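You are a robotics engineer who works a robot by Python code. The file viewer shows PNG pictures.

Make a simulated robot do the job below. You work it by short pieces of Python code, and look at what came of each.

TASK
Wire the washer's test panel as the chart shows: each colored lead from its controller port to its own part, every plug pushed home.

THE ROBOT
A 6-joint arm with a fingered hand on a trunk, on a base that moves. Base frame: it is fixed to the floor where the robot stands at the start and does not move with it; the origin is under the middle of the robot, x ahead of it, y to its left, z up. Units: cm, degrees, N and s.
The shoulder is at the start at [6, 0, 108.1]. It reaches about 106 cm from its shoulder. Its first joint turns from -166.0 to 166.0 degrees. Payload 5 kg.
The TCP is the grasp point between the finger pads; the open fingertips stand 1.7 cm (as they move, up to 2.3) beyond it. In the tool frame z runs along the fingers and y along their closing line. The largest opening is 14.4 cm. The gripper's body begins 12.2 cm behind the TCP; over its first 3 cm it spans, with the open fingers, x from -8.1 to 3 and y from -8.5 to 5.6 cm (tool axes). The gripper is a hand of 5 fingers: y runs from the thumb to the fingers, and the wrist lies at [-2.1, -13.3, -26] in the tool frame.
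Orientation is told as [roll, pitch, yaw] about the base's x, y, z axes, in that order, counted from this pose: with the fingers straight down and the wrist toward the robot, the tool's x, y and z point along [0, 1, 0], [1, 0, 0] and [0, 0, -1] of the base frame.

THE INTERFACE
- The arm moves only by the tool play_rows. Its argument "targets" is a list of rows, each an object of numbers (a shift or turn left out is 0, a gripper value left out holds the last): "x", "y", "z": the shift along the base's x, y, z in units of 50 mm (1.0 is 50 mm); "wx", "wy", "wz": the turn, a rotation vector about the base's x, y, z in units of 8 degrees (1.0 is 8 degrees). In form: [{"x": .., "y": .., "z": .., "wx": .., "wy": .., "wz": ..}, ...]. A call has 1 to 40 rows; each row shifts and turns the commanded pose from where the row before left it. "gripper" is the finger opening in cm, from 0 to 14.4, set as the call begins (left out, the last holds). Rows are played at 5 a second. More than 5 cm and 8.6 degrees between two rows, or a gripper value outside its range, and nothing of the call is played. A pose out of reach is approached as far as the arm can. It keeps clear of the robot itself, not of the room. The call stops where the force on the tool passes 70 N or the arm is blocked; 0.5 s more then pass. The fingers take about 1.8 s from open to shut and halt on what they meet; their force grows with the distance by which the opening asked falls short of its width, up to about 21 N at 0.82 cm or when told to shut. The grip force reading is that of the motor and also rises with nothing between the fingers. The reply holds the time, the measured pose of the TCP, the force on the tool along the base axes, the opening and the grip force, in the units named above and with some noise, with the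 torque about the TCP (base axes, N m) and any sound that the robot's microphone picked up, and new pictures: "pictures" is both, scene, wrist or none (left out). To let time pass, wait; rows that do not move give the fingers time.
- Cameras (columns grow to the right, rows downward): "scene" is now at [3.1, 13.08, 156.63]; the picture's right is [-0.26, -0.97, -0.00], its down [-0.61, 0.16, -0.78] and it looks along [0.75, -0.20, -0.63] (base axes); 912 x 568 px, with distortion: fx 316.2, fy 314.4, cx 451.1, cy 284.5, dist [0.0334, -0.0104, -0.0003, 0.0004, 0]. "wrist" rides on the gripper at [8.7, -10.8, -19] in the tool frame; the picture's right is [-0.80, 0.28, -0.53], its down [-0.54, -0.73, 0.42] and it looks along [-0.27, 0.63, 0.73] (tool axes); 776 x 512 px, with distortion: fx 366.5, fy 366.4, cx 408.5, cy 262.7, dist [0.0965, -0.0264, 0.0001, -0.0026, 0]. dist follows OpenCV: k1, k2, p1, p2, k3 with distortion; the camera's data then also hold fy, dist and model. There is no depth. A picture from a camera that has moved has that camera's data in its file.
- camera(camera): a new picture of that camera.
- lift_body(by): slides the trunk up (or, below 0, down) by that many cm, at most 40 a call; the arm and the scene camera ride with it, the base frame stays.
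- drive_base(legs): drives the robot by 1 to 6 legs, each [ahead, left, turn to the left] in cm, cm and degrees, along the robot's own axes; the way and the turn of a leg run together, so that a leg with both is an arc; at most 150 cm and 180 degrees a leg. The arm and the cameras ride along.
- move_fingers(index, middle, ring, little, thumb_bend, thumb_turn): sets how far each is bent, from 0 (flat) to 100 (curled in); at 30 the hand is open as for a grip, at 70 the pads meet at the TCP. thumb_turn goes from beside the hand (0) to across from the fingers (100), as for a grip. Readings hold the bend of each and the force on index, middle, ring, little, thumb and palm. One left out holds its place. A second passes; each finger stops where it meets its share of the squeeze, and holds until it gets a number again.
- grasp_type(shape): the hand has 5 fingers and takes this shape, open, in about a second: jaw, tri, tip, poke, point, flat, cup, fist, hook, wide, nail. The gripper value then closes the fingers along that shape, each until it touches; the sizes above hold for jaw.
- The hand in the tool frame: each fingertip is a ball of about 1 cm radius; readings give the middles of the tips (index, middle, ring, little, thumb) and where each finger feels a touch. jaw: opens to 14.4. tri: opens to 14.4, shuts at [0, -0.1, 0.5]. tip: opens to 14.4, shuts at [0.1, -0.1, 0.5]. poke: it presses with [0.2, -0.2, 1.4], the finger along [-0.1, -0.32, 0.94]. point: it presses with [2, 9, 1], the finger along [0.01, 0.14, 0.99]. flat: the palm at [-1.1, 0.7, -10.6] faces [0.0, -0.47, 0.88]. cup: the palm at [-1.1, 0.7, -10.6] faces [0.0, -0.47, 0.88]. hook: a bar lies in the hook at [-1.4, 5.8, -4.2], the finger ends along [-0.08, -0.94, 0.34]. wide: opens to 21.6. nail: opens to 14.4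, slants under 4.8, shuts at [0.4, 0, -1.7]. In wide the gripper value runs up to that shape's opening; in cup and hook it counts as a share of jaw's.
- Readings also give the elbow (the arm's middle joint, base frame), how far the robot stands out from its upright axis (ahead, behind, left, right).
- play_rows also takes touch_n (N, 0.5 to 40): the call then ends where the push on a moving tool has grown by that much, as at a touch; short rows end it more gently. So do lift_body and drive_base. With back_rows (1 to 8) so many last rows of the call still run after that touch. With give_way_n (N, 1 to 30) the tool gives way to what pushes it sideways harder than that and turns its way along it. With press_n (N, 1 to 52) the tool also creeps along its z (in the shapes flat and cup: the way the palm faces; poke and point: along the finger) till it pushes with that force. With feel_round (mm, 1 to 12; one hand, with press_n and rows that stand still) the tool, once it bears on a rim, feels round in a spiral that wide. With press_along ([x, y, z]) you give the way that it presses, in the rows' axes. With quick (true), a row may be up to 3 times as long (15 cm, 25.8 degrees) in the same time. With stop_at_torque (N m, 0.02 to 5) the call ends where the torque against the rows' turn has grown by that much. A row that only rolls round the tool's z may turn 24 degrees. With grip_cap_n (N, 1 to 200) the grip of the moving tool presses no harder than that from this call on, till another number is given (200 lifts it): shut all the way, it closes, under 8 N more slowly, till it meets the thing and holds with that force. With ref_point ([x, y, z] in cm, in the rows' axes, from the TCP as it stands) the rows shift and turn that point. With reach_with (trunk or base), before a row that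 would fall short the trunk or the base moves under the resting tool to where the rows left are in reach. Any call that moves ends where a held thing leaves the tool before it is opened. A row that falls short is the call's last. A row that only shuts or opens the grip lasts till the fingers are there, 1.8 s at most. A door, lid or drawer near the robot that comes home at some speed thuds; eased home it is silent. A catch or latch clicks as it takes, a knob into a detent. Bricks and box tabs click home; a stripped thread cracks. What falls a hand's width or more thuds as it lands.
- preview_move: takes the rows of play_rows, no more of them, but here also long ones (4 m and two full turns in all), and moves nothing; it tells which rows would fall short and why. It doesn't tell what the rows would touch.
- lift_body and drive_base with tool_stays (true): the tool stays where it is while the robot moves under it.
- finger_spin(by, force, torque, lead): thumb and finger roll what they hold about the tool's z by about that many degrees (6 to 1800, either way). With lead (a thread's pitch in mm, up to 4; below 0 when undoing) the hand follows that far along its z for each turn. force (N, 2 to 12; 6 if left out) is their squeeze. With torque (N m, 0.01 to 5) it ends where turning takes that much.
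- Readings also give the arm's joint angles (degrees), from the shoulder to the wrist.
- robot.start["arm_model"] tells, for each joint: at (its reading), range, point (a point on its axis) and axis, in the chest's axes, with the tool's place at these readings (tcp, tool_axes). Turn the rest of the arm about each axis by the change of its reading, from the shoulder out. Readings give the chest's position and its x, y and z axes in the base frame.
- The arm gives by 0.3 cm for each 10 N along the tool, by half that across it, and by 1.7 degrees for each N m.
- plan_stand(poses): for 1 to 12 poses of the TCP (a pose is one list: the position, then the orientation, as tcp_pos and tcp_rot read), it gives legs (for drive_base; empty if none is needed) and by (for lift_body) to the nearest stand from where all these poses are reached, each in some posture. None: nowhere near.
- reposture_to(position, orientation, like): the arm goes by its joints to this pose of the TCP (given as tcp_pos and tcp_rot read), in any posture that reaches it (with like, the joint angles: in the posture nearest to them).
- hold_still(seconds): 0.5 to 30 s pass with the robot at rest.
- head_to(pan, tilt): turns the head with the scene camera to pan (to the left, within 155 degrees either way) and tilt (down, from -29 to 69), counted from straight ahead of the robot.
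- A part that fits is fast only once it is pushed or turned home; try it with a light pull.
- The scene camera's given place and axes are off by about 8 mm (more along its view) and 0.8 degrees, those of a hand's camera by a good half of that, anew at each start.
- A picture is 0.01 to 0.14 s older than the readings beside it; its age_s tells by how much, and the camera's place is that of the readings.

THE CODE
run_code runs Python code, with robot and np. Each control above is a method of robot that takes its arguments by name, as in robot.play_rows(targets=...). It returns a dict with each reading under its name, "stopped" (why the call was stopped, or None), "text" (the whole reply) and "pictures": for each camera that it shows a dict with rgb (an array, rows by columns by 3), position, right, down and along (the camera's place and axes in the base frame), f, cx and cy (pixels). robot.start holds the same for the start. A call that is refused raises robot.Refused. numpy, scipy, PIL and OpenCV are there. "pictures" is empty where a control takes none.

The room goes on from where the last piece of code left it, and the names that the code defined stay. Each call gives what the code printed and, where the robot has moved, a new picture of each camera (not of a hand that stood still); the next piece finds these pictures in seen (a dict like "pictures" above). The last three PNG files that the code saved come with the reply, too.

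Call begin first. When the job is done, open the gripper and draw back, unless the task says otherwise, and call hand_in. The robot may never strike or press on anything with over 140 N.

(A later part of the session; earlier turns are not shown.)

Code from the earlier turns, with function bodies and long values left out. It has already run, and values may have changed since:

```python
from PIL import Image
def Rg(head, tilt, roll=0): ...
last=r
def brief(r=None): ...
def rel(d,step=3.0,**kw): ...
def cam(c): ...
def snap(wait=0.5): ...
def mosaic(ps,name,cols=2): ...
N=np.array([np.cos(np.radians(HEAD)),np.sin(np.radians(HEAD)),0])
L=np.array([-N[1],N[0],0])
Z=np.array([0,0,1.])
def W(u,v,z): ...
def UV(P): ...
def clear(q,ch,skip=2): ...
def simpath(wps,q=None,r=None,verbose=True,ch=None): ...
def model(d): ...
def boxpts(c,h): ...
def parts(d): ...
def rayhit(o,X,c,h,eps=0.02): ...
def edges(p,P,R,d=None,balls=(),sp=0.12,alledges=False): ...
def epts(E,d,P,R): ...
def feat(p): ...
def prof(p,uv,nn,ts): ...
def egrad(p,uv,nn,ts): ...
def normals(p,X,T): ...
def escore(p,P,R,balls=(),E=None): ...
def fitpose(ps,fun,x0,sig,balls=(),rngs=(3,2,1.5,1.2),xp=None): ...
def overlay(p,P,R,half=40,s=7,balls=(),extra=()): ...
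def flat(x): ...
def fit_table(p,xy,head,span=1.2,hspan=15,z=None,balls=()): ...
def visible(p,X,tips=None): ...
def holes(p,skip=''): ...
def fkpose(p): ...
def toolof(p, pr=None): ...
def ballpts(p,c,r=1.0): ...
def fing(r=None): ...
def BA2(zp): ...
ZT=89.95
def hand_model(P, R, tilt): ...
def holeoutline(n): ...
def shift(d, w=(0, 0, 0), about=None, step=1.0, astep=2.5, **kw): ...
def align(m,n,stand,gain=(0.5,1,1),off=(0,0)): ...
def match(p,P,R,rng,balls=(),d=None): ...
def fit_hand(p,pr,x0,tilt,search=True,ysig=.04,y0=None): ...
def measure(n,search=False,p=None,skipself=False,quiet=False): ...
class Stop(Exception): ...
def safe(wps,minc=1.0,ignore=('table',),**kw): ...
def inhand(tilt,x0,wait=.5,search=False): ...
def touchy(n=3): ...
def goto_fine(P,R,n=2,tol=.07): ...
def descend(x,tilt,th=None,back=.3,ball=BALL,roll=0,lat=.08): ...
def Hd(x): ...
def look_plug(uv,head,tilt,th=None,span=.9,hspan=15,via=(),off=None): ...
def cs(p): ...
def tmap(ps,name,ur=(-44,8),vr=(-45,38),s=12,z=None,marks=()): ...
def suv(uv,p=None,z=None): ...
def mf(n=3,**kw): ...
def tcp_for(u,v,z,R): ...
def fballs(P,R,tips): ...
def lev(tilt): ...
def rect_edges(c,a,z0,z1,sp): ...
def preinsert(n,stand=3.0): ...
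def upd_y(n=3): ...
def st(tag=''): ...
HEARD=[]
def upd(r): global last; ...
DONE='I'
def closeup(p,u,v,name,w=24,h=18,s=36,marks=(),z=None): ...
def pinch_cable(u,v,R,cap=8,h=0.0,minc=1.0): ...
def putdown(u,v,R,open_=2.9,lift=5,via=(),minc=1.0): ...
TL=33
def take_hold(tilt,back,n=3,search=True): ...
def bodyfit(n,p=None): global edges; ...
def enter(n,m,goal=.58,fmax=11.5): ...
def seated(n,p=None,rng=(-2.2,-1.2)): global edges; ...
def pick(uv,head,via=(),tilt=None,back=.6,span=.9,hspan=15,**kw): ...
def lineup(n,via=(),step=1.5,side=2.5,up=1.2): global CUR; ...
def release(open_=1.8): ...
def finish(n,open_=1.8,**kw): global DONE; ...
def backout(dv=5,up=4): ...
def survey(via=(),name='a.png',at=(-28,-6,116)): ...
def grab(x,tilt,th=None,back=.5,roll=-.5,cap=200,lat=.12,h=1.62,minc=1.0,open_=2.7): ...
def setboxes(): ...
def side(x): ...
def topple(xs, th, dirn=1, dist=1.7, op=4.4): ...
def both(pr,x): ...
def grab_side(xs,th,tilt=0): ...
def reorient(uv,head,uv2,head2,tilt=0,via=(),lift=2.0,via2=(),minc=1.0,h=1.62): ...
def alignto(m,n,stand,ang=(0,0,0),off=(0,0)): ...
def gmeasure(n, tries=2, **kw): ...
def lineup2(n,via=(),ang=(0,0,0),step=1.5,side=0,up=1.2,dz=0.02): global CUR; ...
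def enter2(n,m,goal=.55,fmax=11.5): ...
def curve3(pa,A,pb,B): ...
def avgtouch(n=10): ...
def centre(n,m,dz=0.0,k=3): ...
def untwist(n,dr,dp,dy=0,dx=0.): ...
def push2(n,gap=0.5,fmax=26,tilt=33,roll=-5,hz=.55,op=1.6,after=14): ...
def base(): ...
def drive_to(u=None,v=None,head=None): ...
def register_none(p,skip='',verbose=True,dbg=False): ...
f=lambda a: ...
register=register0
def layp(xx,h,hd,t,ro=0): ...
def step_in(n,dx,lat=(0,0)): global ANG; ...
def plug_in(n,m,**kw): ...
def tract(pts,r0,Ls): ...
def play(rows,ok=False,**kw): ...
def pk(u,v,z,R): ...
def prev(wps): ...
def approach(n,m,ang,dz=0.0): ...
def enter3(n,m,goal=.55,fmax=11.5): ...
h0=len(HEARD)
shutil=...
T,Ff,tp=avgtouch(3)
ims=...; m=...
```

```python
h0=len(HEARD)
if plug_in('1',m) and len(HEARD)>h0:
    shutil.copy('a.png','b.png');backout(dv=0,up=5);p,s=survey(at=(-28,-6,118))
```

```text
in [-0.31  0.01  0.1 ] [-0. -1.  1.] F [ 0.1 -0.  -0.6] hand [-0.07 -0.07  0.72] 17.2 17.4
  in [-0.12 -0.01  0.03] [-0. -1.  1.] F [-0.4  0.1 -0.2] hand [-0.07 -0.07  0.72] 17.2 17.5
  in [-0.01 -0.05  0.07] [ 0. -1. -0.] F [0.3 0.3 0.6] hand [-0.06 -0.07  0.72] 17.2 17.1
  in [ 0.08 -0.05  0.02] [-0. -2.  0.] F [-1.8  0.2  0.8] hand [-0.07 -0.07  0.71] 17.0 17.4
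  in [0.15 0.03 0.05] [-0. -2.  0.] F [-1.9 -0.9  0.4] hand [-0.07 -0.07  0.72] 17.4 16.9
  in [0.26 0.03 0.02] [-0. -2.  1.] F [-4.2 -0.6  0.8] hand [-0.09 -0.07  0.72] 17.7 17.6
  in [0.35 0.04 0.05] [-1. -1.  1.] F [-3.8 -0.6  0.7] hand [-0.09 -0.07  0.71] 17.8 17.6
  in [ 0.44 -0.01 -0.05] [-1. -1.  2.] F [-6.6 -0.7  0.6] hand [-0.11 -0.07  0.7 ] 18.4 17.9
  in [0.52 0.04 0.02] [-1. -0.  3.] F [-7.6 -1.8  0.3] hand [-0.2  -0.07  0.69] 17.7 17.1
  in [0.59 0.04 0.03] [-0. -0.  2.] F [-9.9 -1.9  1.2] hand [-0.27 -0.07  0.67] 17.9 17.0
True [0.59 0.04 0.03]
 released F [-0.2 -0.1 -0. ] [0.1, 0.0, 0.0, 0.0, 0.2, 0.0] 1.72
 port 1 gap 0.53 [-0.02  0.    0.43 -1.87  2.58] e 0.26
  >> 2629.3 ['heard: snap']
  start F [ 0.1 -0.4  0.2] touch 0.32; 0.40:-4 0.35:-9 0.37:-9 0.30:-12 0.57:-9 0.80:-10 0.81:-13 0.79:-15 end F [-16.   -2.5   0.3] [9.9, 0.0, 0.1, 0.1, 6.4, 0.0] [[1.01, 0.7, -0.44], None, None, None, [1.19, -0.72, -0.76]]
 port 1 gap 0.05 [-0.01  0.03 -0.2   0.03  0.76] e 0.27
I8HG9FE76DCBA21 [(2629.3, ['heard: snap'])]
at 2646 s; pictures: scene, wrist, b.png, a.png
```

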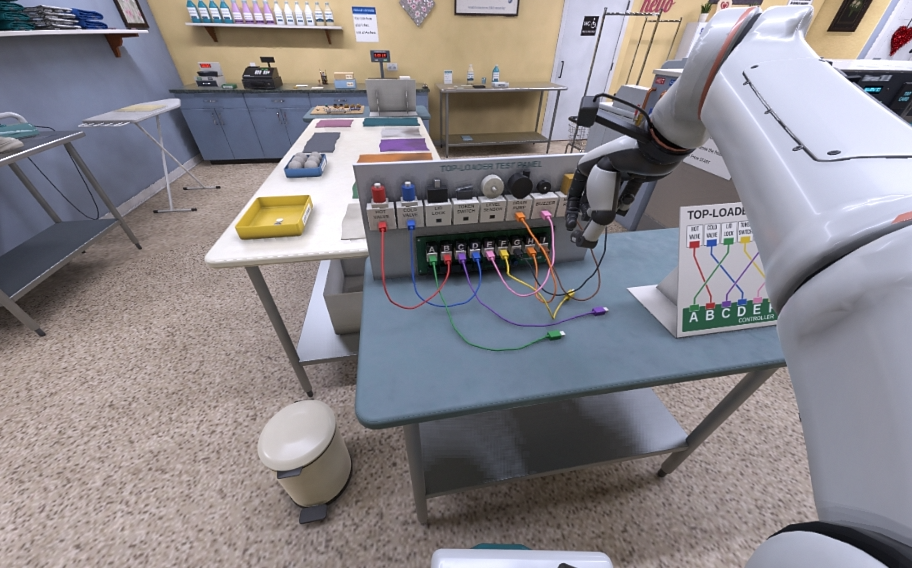

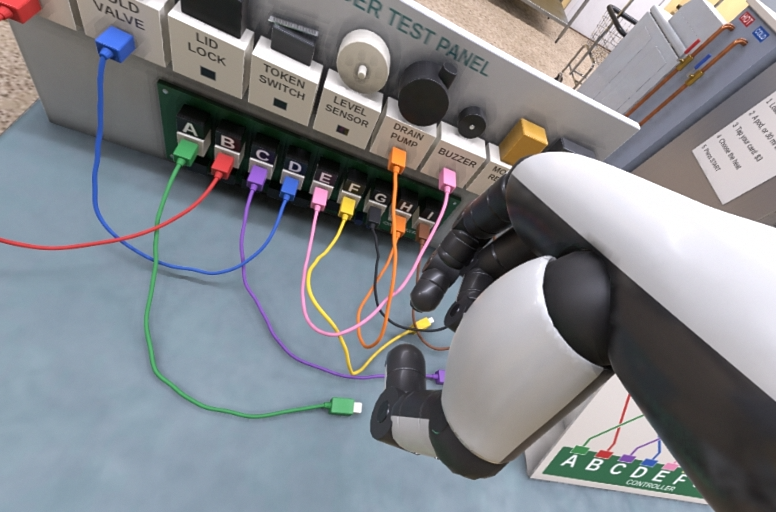

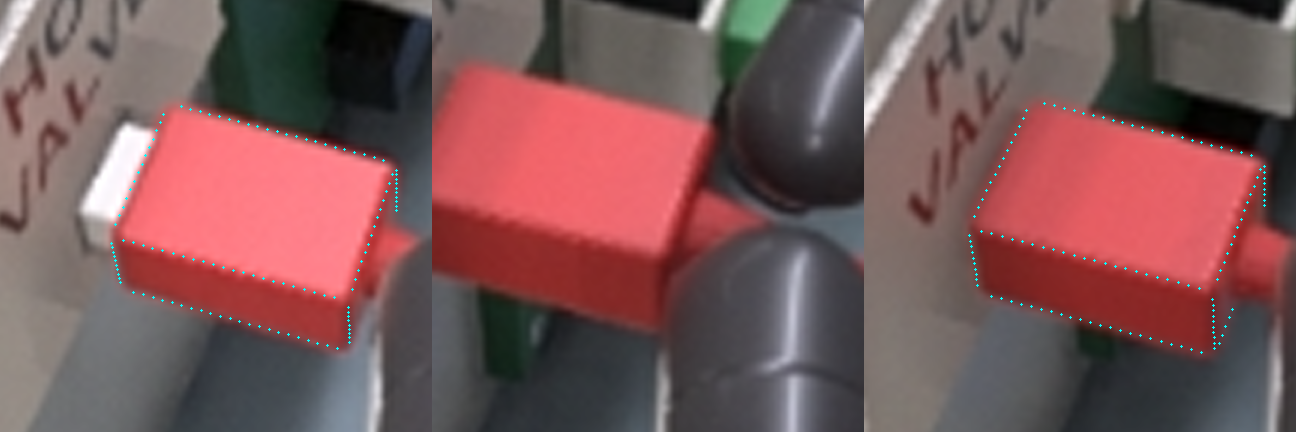

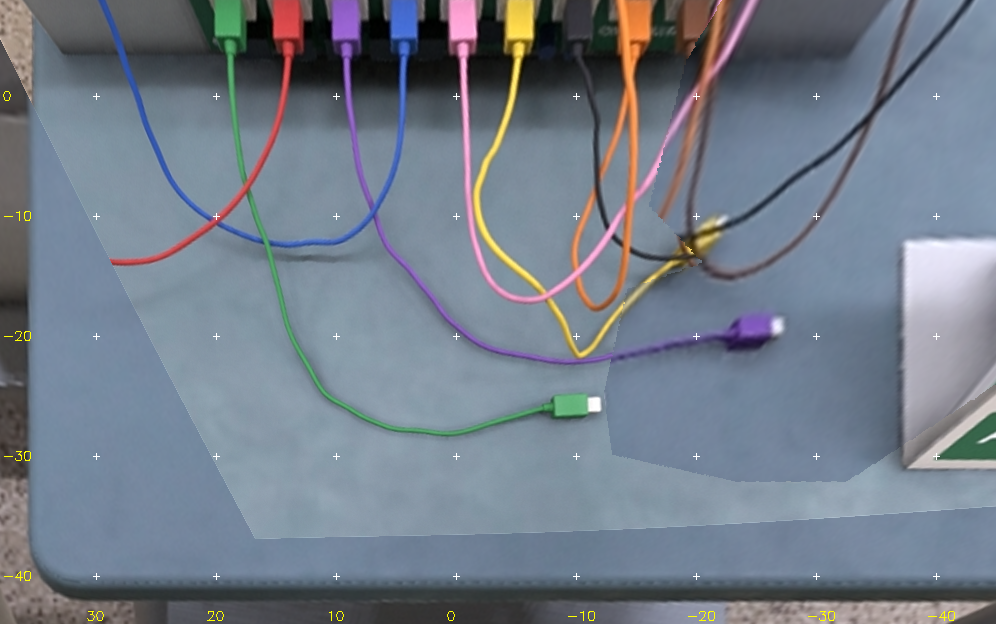

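```python
p=snap();s=cam('scene');tmap([p,s],'a.png');brief()
Image.fromarray(p['rgb']).resize((1552,1024),Image.LANCZOS).save('b.png')
Image.fromarray(s['rgb']).resize((1824,1136),Image.LANCZOS).save('c.png')
```

```text
t 2646.9 P [65.11, -1.62, 118.05] rot [8.0, 0.1, -5.2] F [-0.33, -0.21, 0.09] w 2.29 gf 0.0 q [16.9, -14.3, 0.0, 92.8, -7.4, 78.8, -33.5] stop None {}
at 2647 s; pictures: scene, wrist, a.png, b.png, c.png
```

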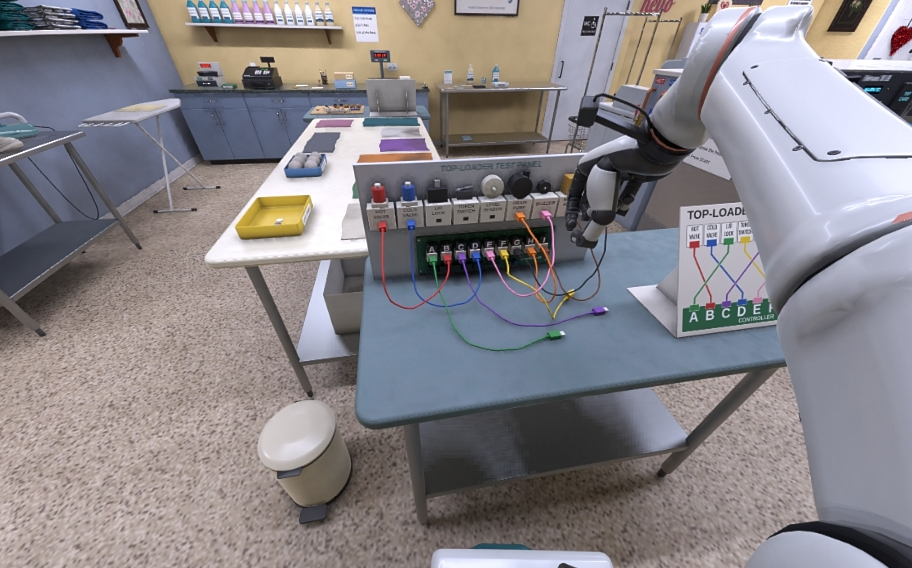

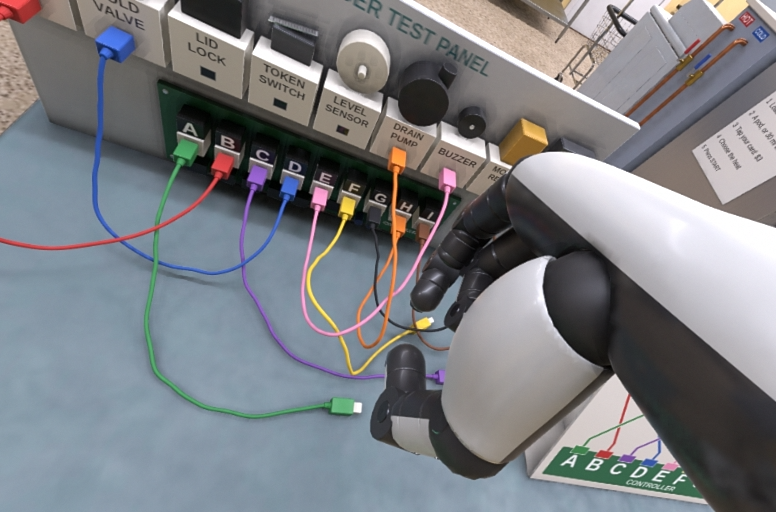

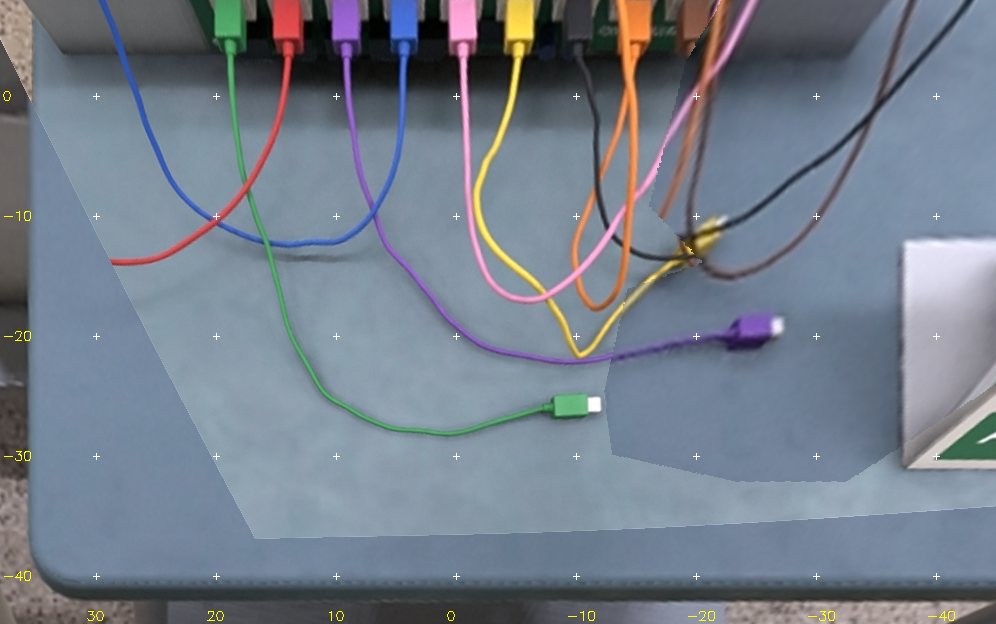

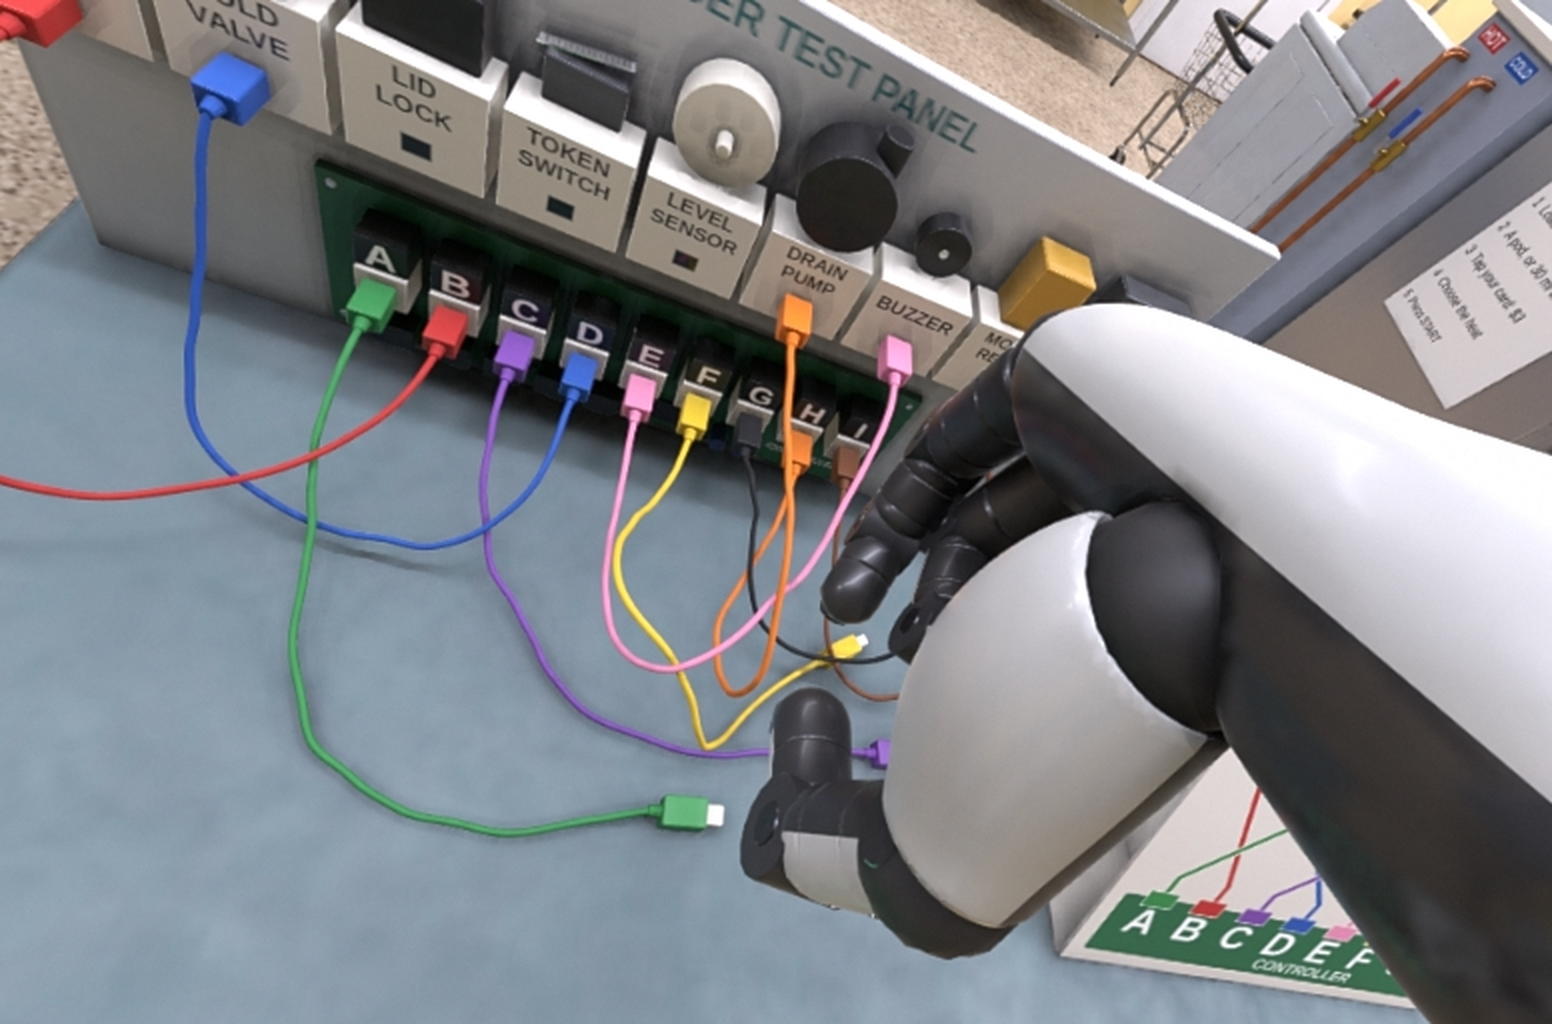

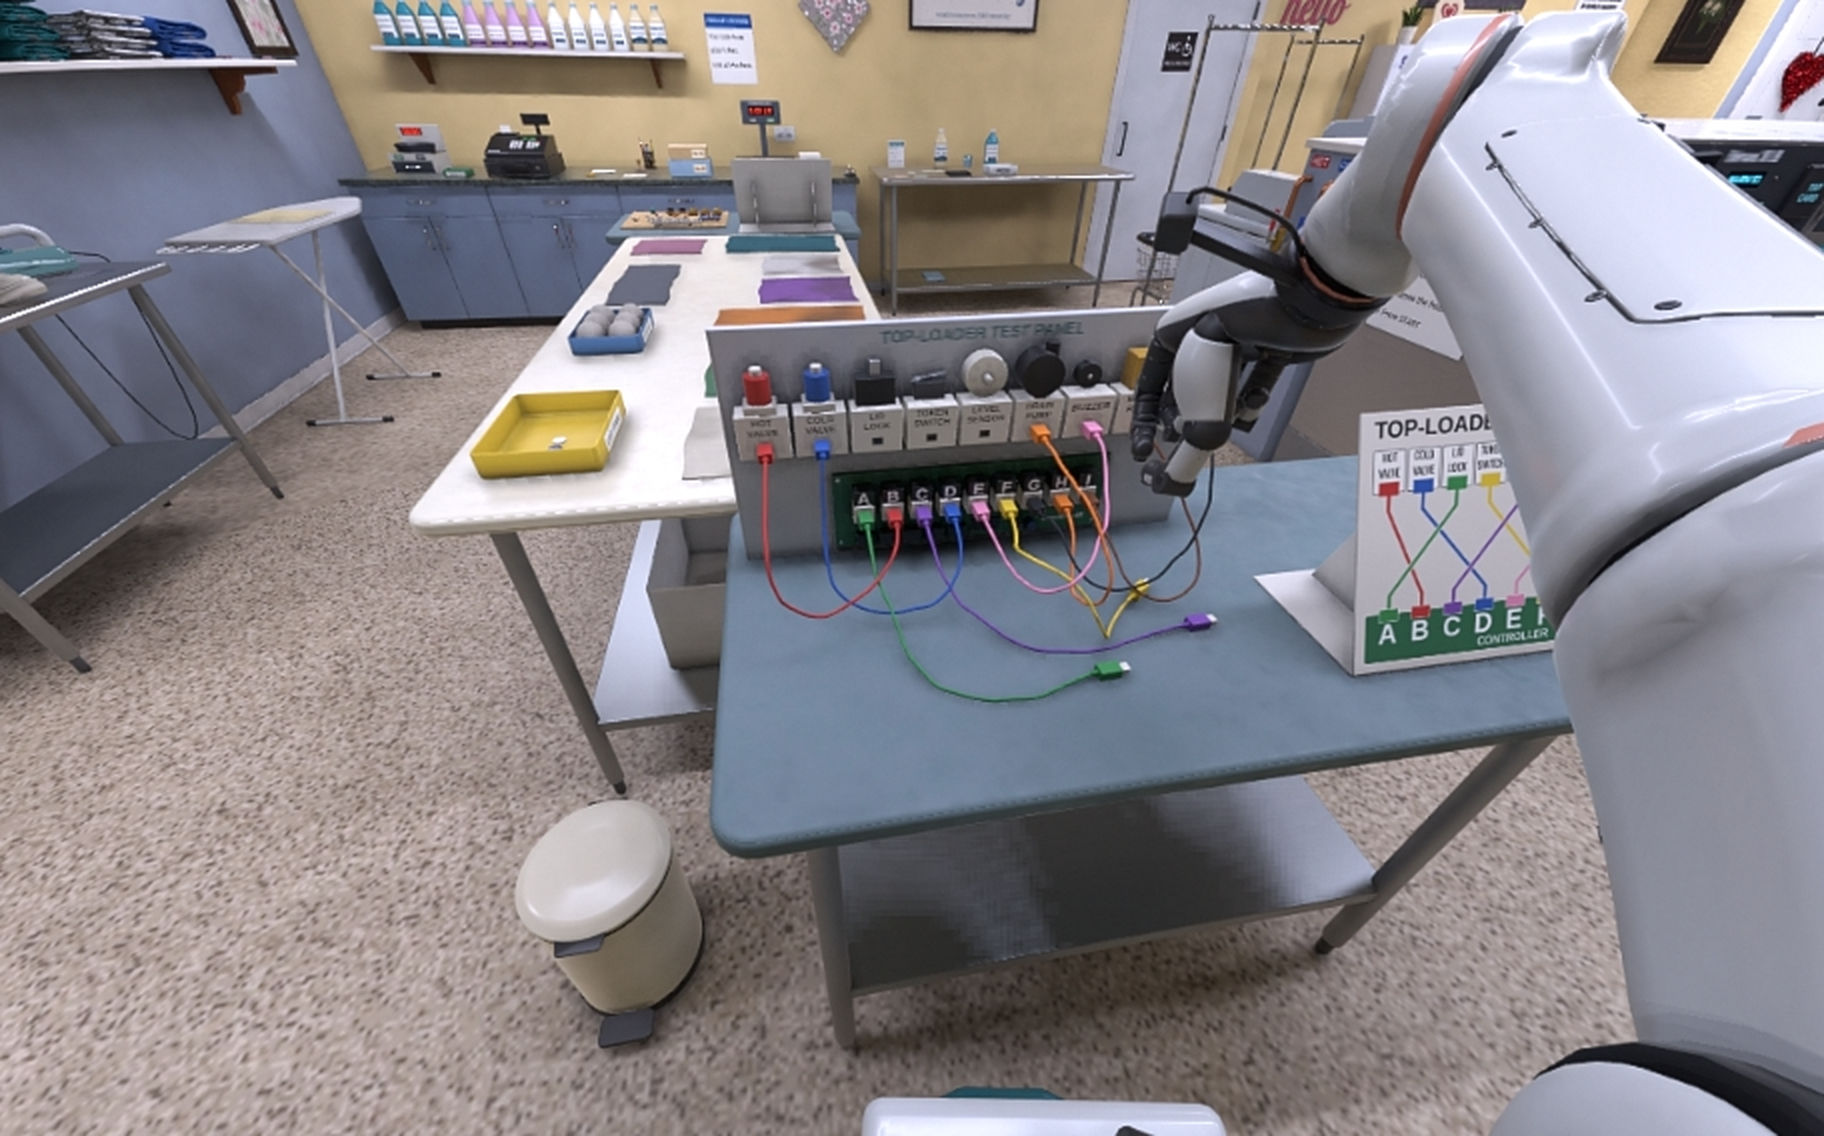

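```python
upd(robot.grasp_type(shape='poke'));fing()
R=Rg(95,0,-25)
print(np.array(last['fingertips']))
wps=[(pk(-28,-9,106,R),R),(pk(-26,-9,97,R),R)]
simpath(wps+[(pk(-23.6,-9,ZT+1.7,R),R),(pk(-31,-8,ZT+1.7,R),R)])
if prev(wps+[(pk(-23.6,-9,ZT+1.7,R),R),(pk(-31,-8,ZT+1.7,R),R)]):
    safe(wps,step=2,touch_n=4);p=snap();closeup(p,-26,-9,'b.png',w=24,h=18,s=30)
    pr=register(p,skip=DONE,verbose=False)[0];x,e=fit_table(pr,W(-25.8,-9.5,0),-79,span=.9,hspan=15);print(UV(flat(x)[0]),x,e)
```

```text
ff [0.0, 0.1, 0.0, 0.1, 0.0, 0.0] touch None tips [0.2, 0.27, 0.45] [1.51, -0.08, -5.35]
[[ 0.2   0.27  0.45]
 [-1.28 -0.48 -6.47]
 [-3.57 -1.01 -7.03]
 [-5.38 -1.19 -8.19]
 [ 1.51 -0.08 -5.35]]
  sim [-28.71  -9.21 106.31] [ 29. -29. 132.  48.  42. -82.] err 0.00 jump 18 {}
  sim [-26.71  -9.21  97.31] [  27.  -22.  139.   73.   33. -105.] err 0.00 jump 18 {}
  sim [-24.31  -9.21  91.96] [  24.  -13.  141.   94.   31. -126.] err 0.00 jump 22 {'table': (0.4, 'h2')}
  sim [-31.71  -8.21  91.96] [  32.  -23.  147.   76.   39. -116.] err 1.48 jump 22 {'table': (0.4, 'h2')}
 preview 8 would fall short: row 3, 8 (row 3: the arm would meet the robot's body; short by 0.6 cm and 1.0 degrees; no clear posture reaches the last pose from here; it does with the base 0.0 cm ahead and 10.0 t
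at 2649 s; pictures: scene, wrist
```

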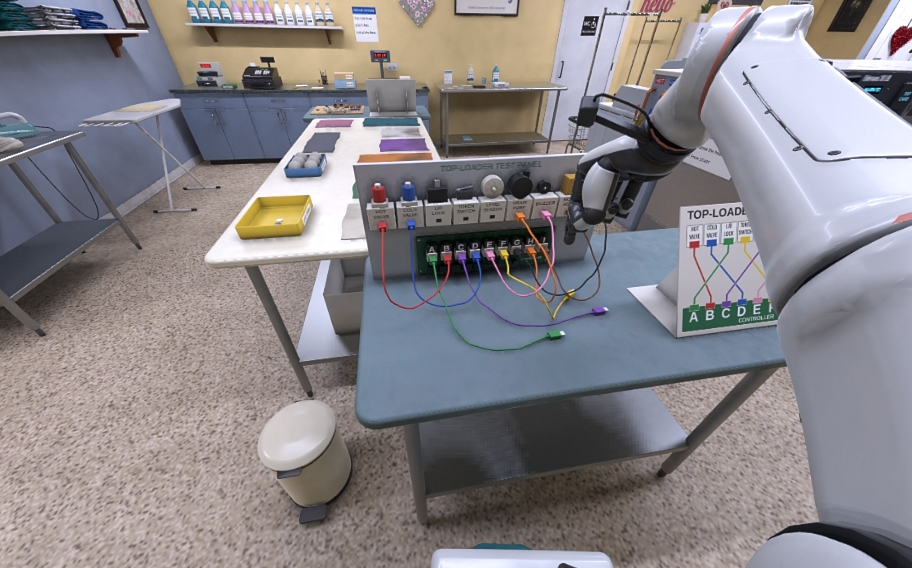

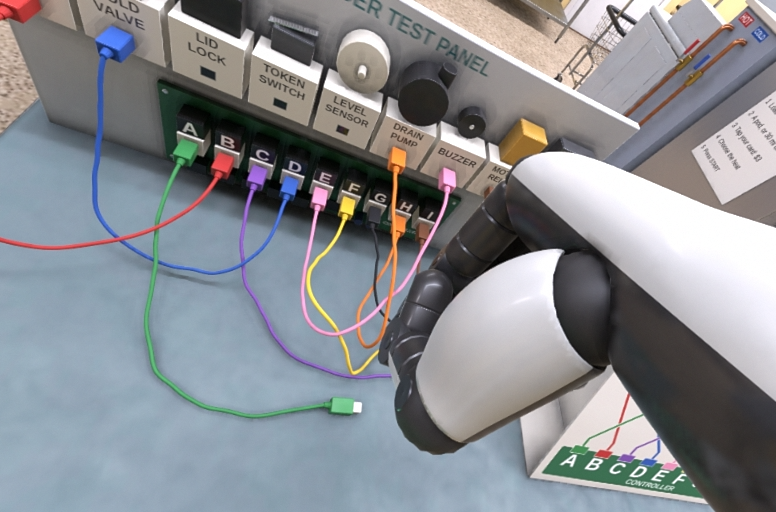

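```python
for hd,tl,ro in [(60,0,-20),(70,0,-15),(45,10,-15),(30,20,-10),(120,0,-20)]:
    R=Rg(hd,tl,ro);w=[(pk(-28,-9,106,R),R),(pk(-26,-9,97,R),R),(pk(-23.6,-9,ZT+1.7,R),R),(pk(-31,-8,ZT+1.7,R),R)]
    q,e,j,cl=simpath(w,verbose=False);fd=R@np.array([-.1,-.32,.94])
    print(hd,tl,ro,q.round(),round(e,2),'finger dir u,v,z',np.round([fd@N,fd@L,fd[2]],2));prev(w)
```

```text
60 0 -20 [ -2. -28. 147. -79.  32.  80.] 1.11 finger dir u,v,z [-0.05 -0.09 -0.99]
 preview 9 would fall short: row 4, 9 (row 4: the arm would meet the robot's body; short by 0.9 cm and 2.0 degrees; no clear posture reaches the last pose from here; it does with the base -7.1 cm ahead and 7.1 t
70 0 -15 [  9. -29. 147. -42.  16.  40.] 0.0 finger dir u,v,z [-0.11 -0.05 -0.99]
 preview 8 every row is in reach
45 10 -15 [ -2. -28. 147. -75.  36.  89.] 0.0 finger dir u,v,z [ 0.02  0.09 -0.99]
 preview 10 every row is in reach
30 20 -10 [ -3. -27. 146. -73.  42. 102.] 0.0 finger dir u,v,z [ 0.16  0.22 -0.96]
 preview 11 every row is in reach
120 0 -20 [  39.  -10.  135.   52.   67. -131.] 0.0 finger dir u,v,z [ 0.05 -0.09 -0.99]
 preview 9 every row is in reach
at 2649 s; pictures: scene, wrist
```

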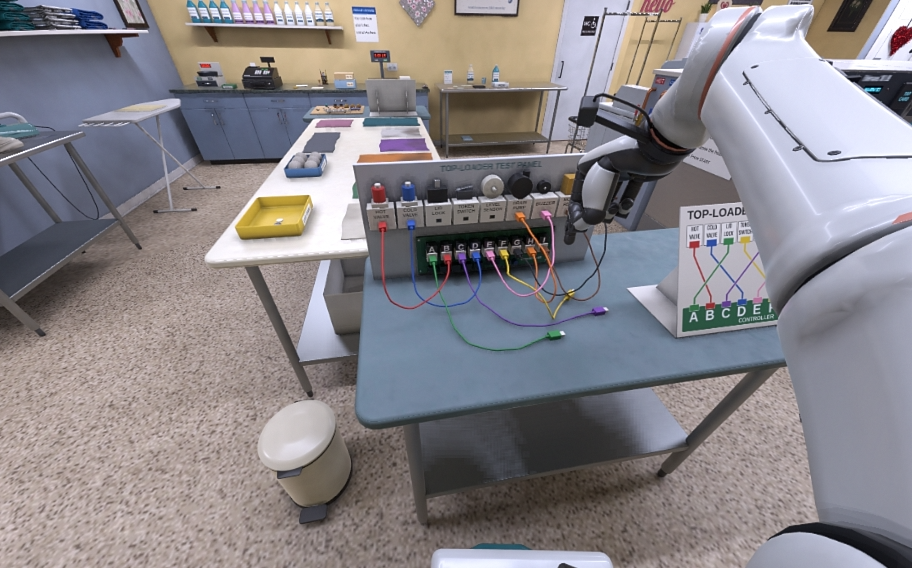

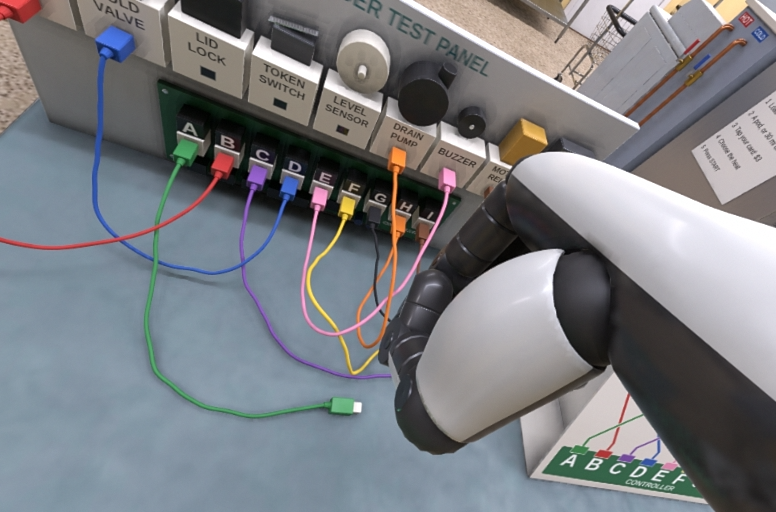

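```python
R=Rg(118,0,-24)
wps=[(pk(-29,-10,106,R),R),(pk(-27,-12,96,R),R)]
if prev(wps+[(pk(-23.6,-9,ZT+1.7,R),R),(pk(-32,-8,ZT+1.7,R),R)]):
    safe(wps,step=2,touch_n=4);p=snap();closeup(p,-26,-7,'b.png',w=24,h=18,s=30);brief()
    pr=register(p,skip=DONE,verbose=False)[0];x,e=fit_table(pr,W(-25.8,-9.5,0),-79,span=.9,hspan=15);print(UV(flat(x)[0]),x,e)
```

```text
preview 11 every row is in reach
t 2658.7 P [66.06, -8.29, 96.29] rot [0.2, -24.1, 27.9] F [0.33, -0.05, -0.39] w 0.01 gf 0.0 q [40.8, -5.3, 0.0, 125.8, 53.3, 69.6, -129.1] stop None {}
[-26.07  -9.39  90.65] [ 67.29  -4.86 -77.34  90.65] 0.10293763865979678
at 2659 s; pictures: scene, wrist, b.png
```

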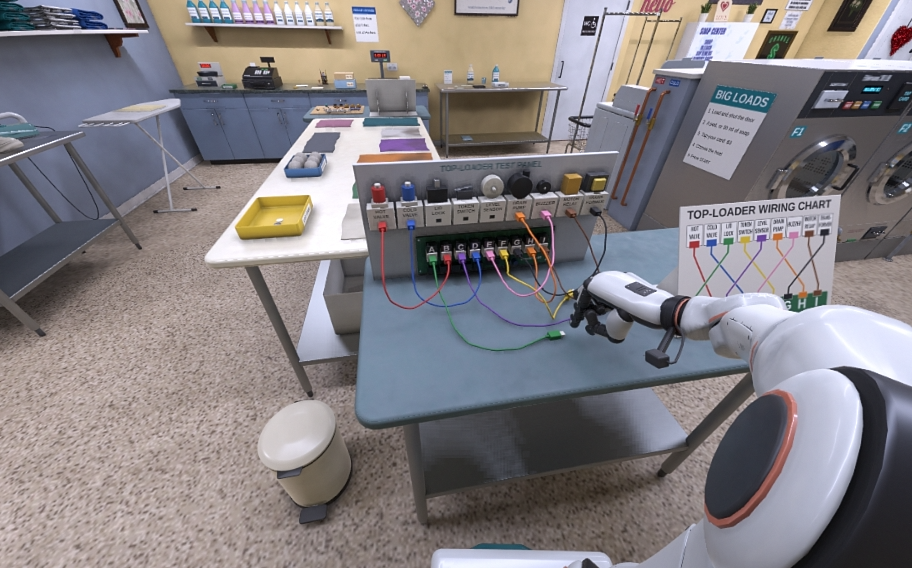

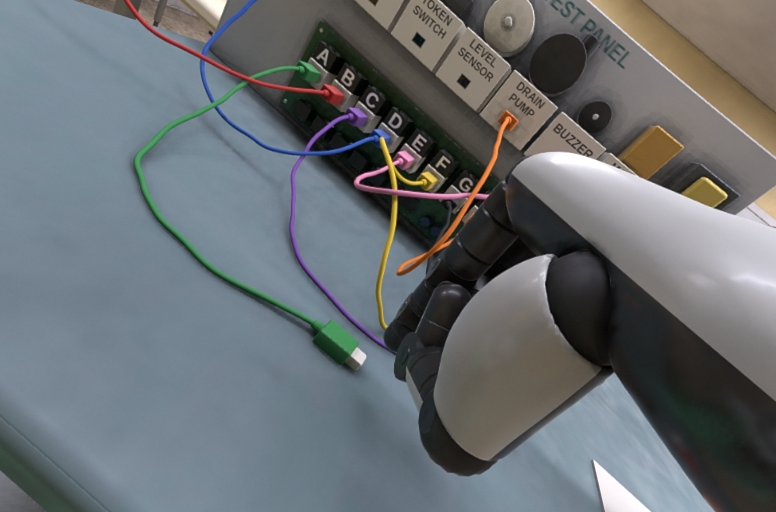

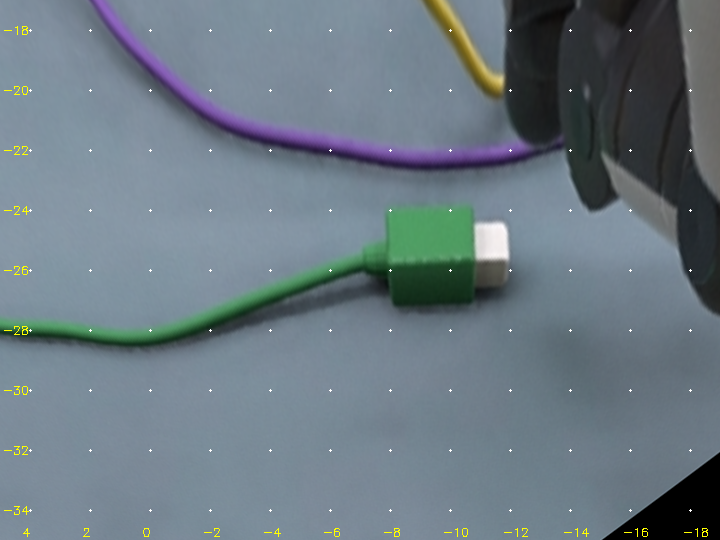

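```python
pA=register(p,skip=DONE,verbose=False)[0];pLow=p
Image.fromarray(p['rgb'][90:370,260:540]).resize((1120,1120),Image.LANCZOS).save('a.png')
s=cam('scene');Image.fromarray(s['rgb'][195:355,440:640]).resize((1200,960),Image.LANCZOS).save('b.png')
```

```text
at 2659 s; pictures: a.png, b.png
```

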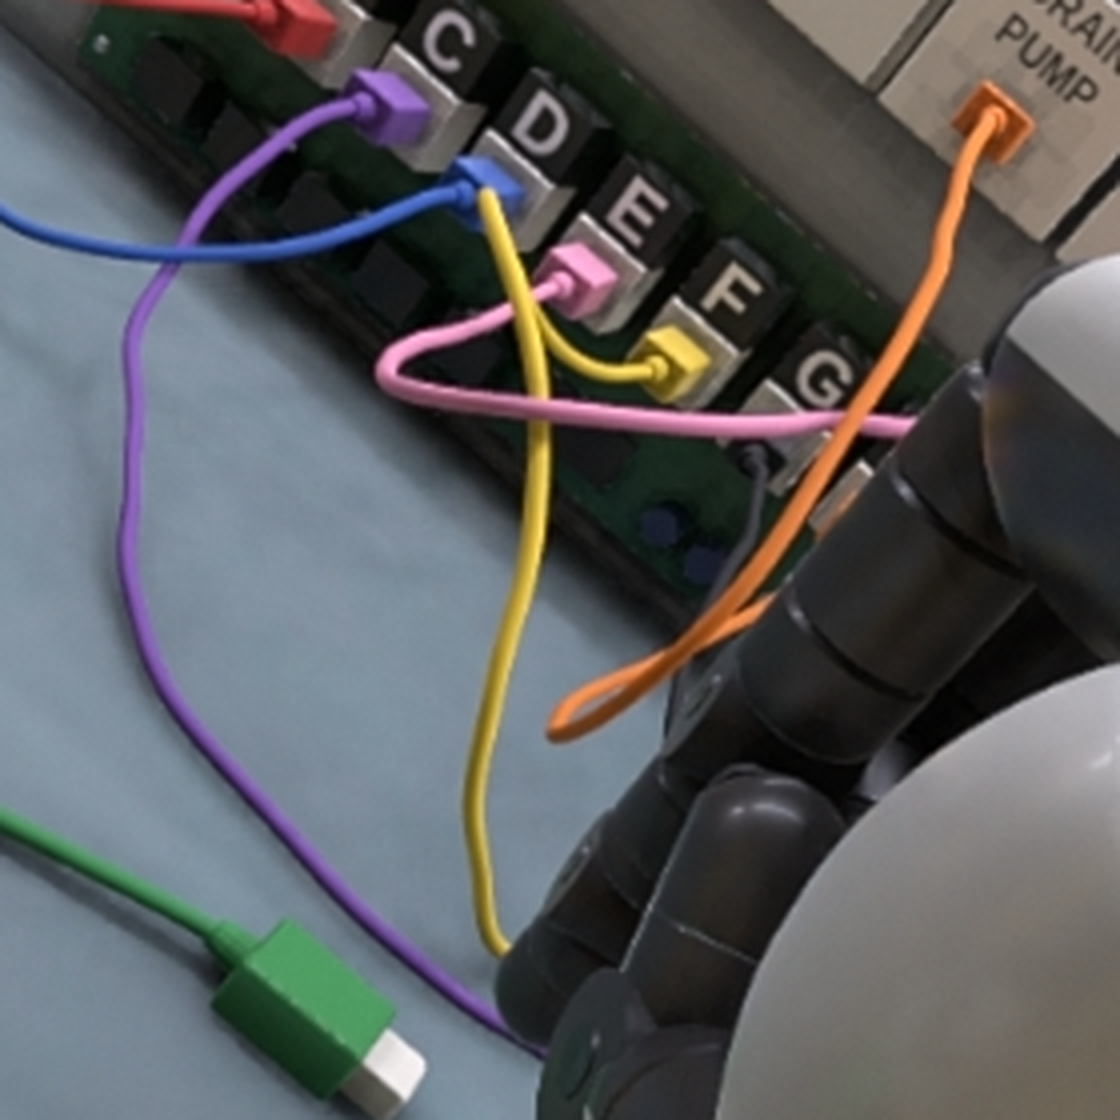

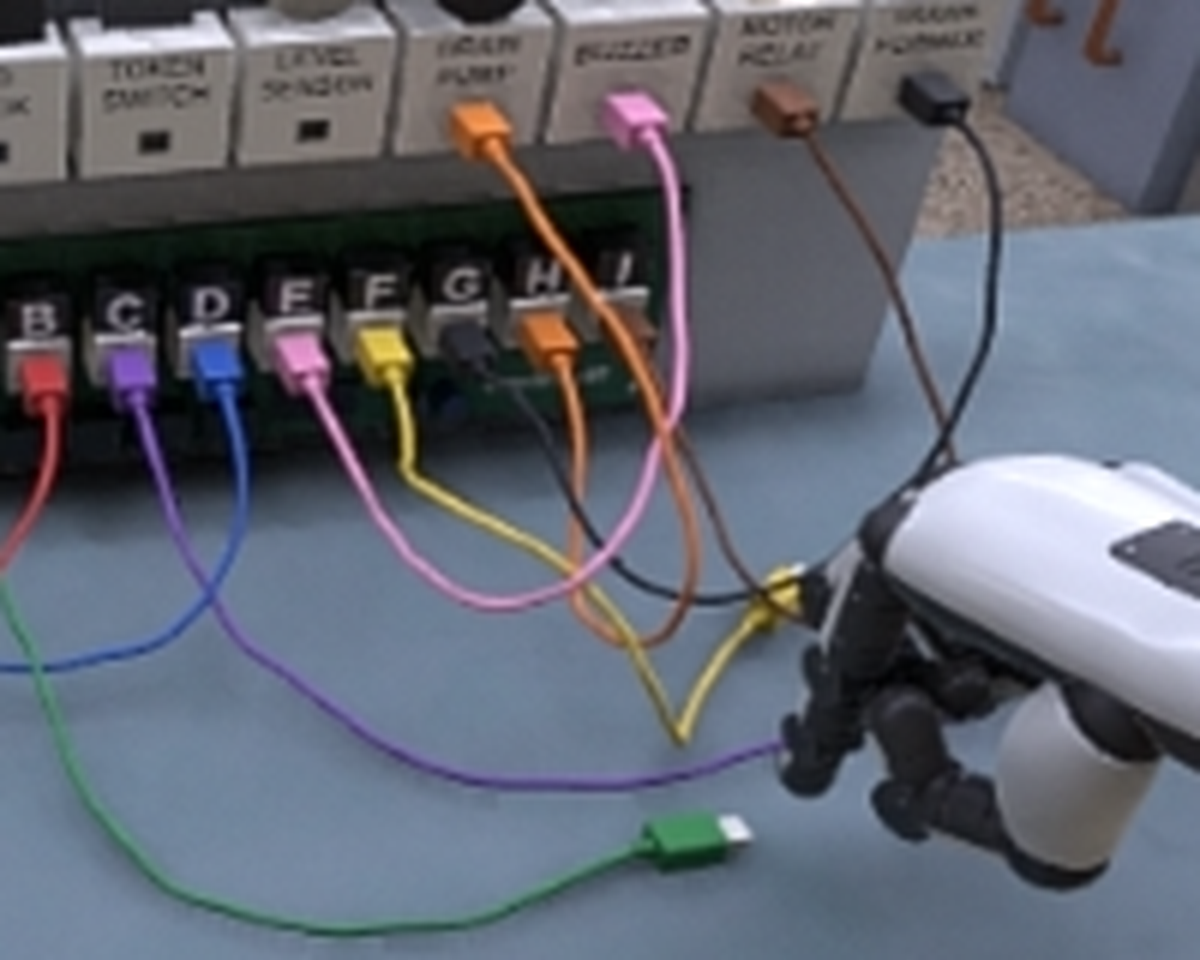

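```python
IB=np.array(last['fingertips'][0]);print(IB)
safe([(pk(-23.75,-9.0,ZT+3.2,R),R)],step=1,touch_n=3,minc=-5);goto_fine(pk(-23.75,-9.0,ZT+3.2,R),R,1)
rel([0,0,-1.55],step=.2,touch_n=2.5);print(mf(),last.get('touch'))
rel(-N*4.0+.6*L,step=.35,touch_n=3);print(mf(),last.get('touch'))
p=snap();closeup(p,-29,-7,'b.png',w=24,h=18,s=30);brief()
```

```text
[ 0.24 -0.02  0.37]
[-0.1  -0.22  0.27] None
[ 0.1   0.06 -0.1 ] None
t 2669.1 P [65.52, -4.58, 91.98] rot [-0.3, -23.8, 28.0] F [0.37, 0.0, -0.03] w 0.01 gf 0.2 q [36.6, -6.5, 0.0, 133.5, 61.0, 63.1, -133.8] stop None {}
at 2669 s; pictures: scene, wrist, b.png
```

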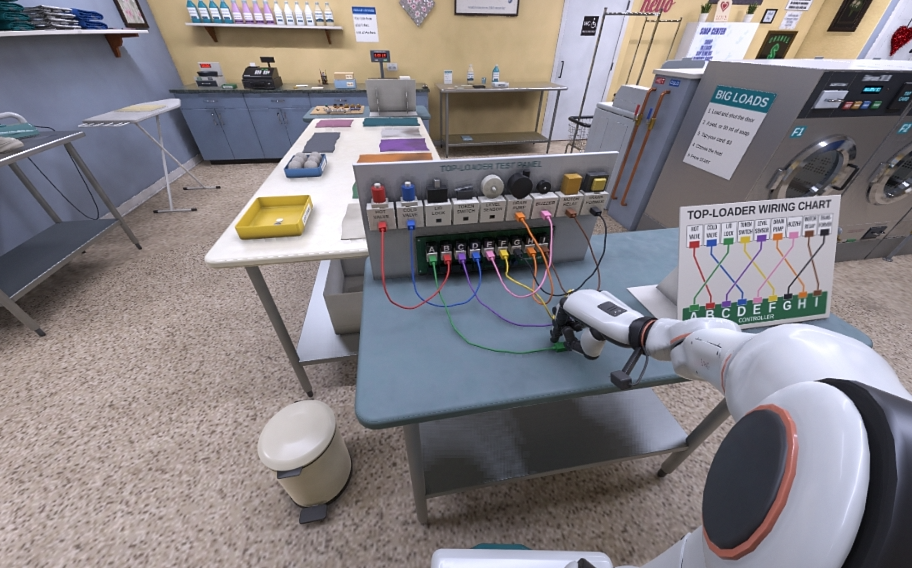

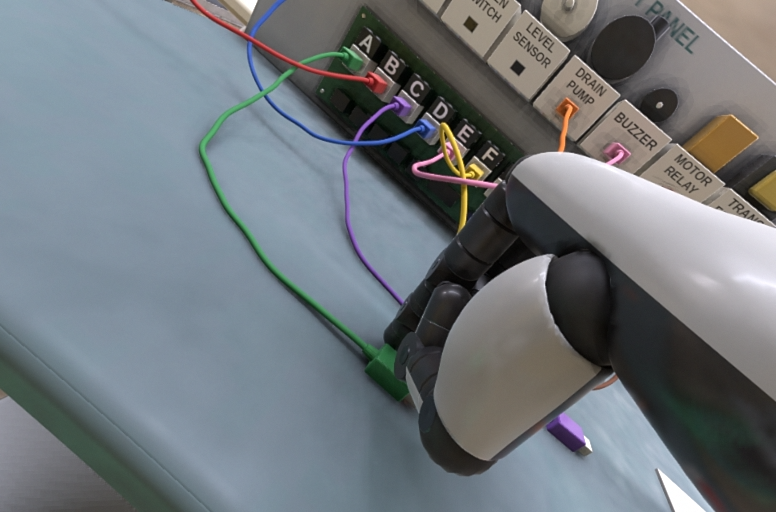

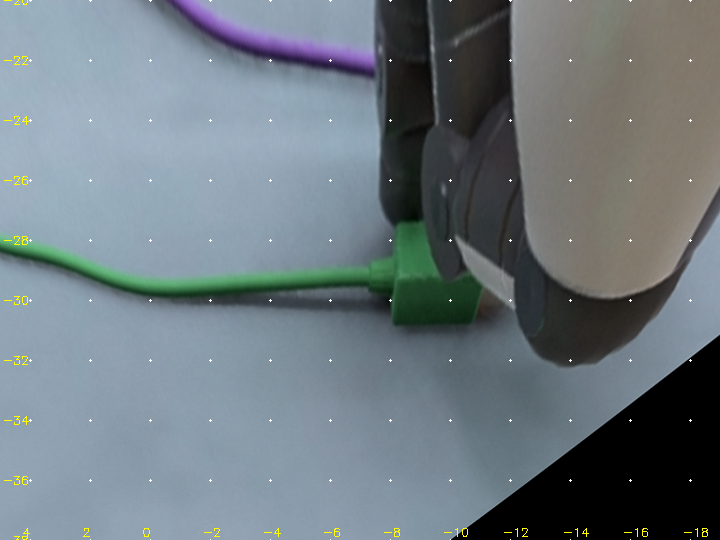

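```python
rel(-N*3.0-.2*L,step=.3,touch_n=3);print(mf(),last.get('touch'))
rel(N*.6,step=.3);rel(Z*4-2*L,step=1);p=snap();closeup(p,-30,-7,'b.png',w=24,h=18,s=30);brief()
pr=register(p,skip=DONE,verbose=False)[0];x,e=fit_table(pr,W(-32.6,-9.5,0),-75,span=1.2,hspan=20);print(UV(flat(x)[0]),x,e)
```

```text
[-0.01  0.37  0.23] None
t 2674.9 P [63.25, -7.2, 95.91] rot [-0.4, -23.8, 28.1] F [-0.33, -0.33, 0.05] w 0.01 gf 0.0 q [42.2, -10.1, 0.0, 130.7, 52.2, 70.6, -130.3] stop None {}
[-33.08  -9.41  90.65] [ 60.38  -6.1  -90.21  90.65] 0.15481064136443692
at 2675 s; pictures: scene, wrist, b.png
```

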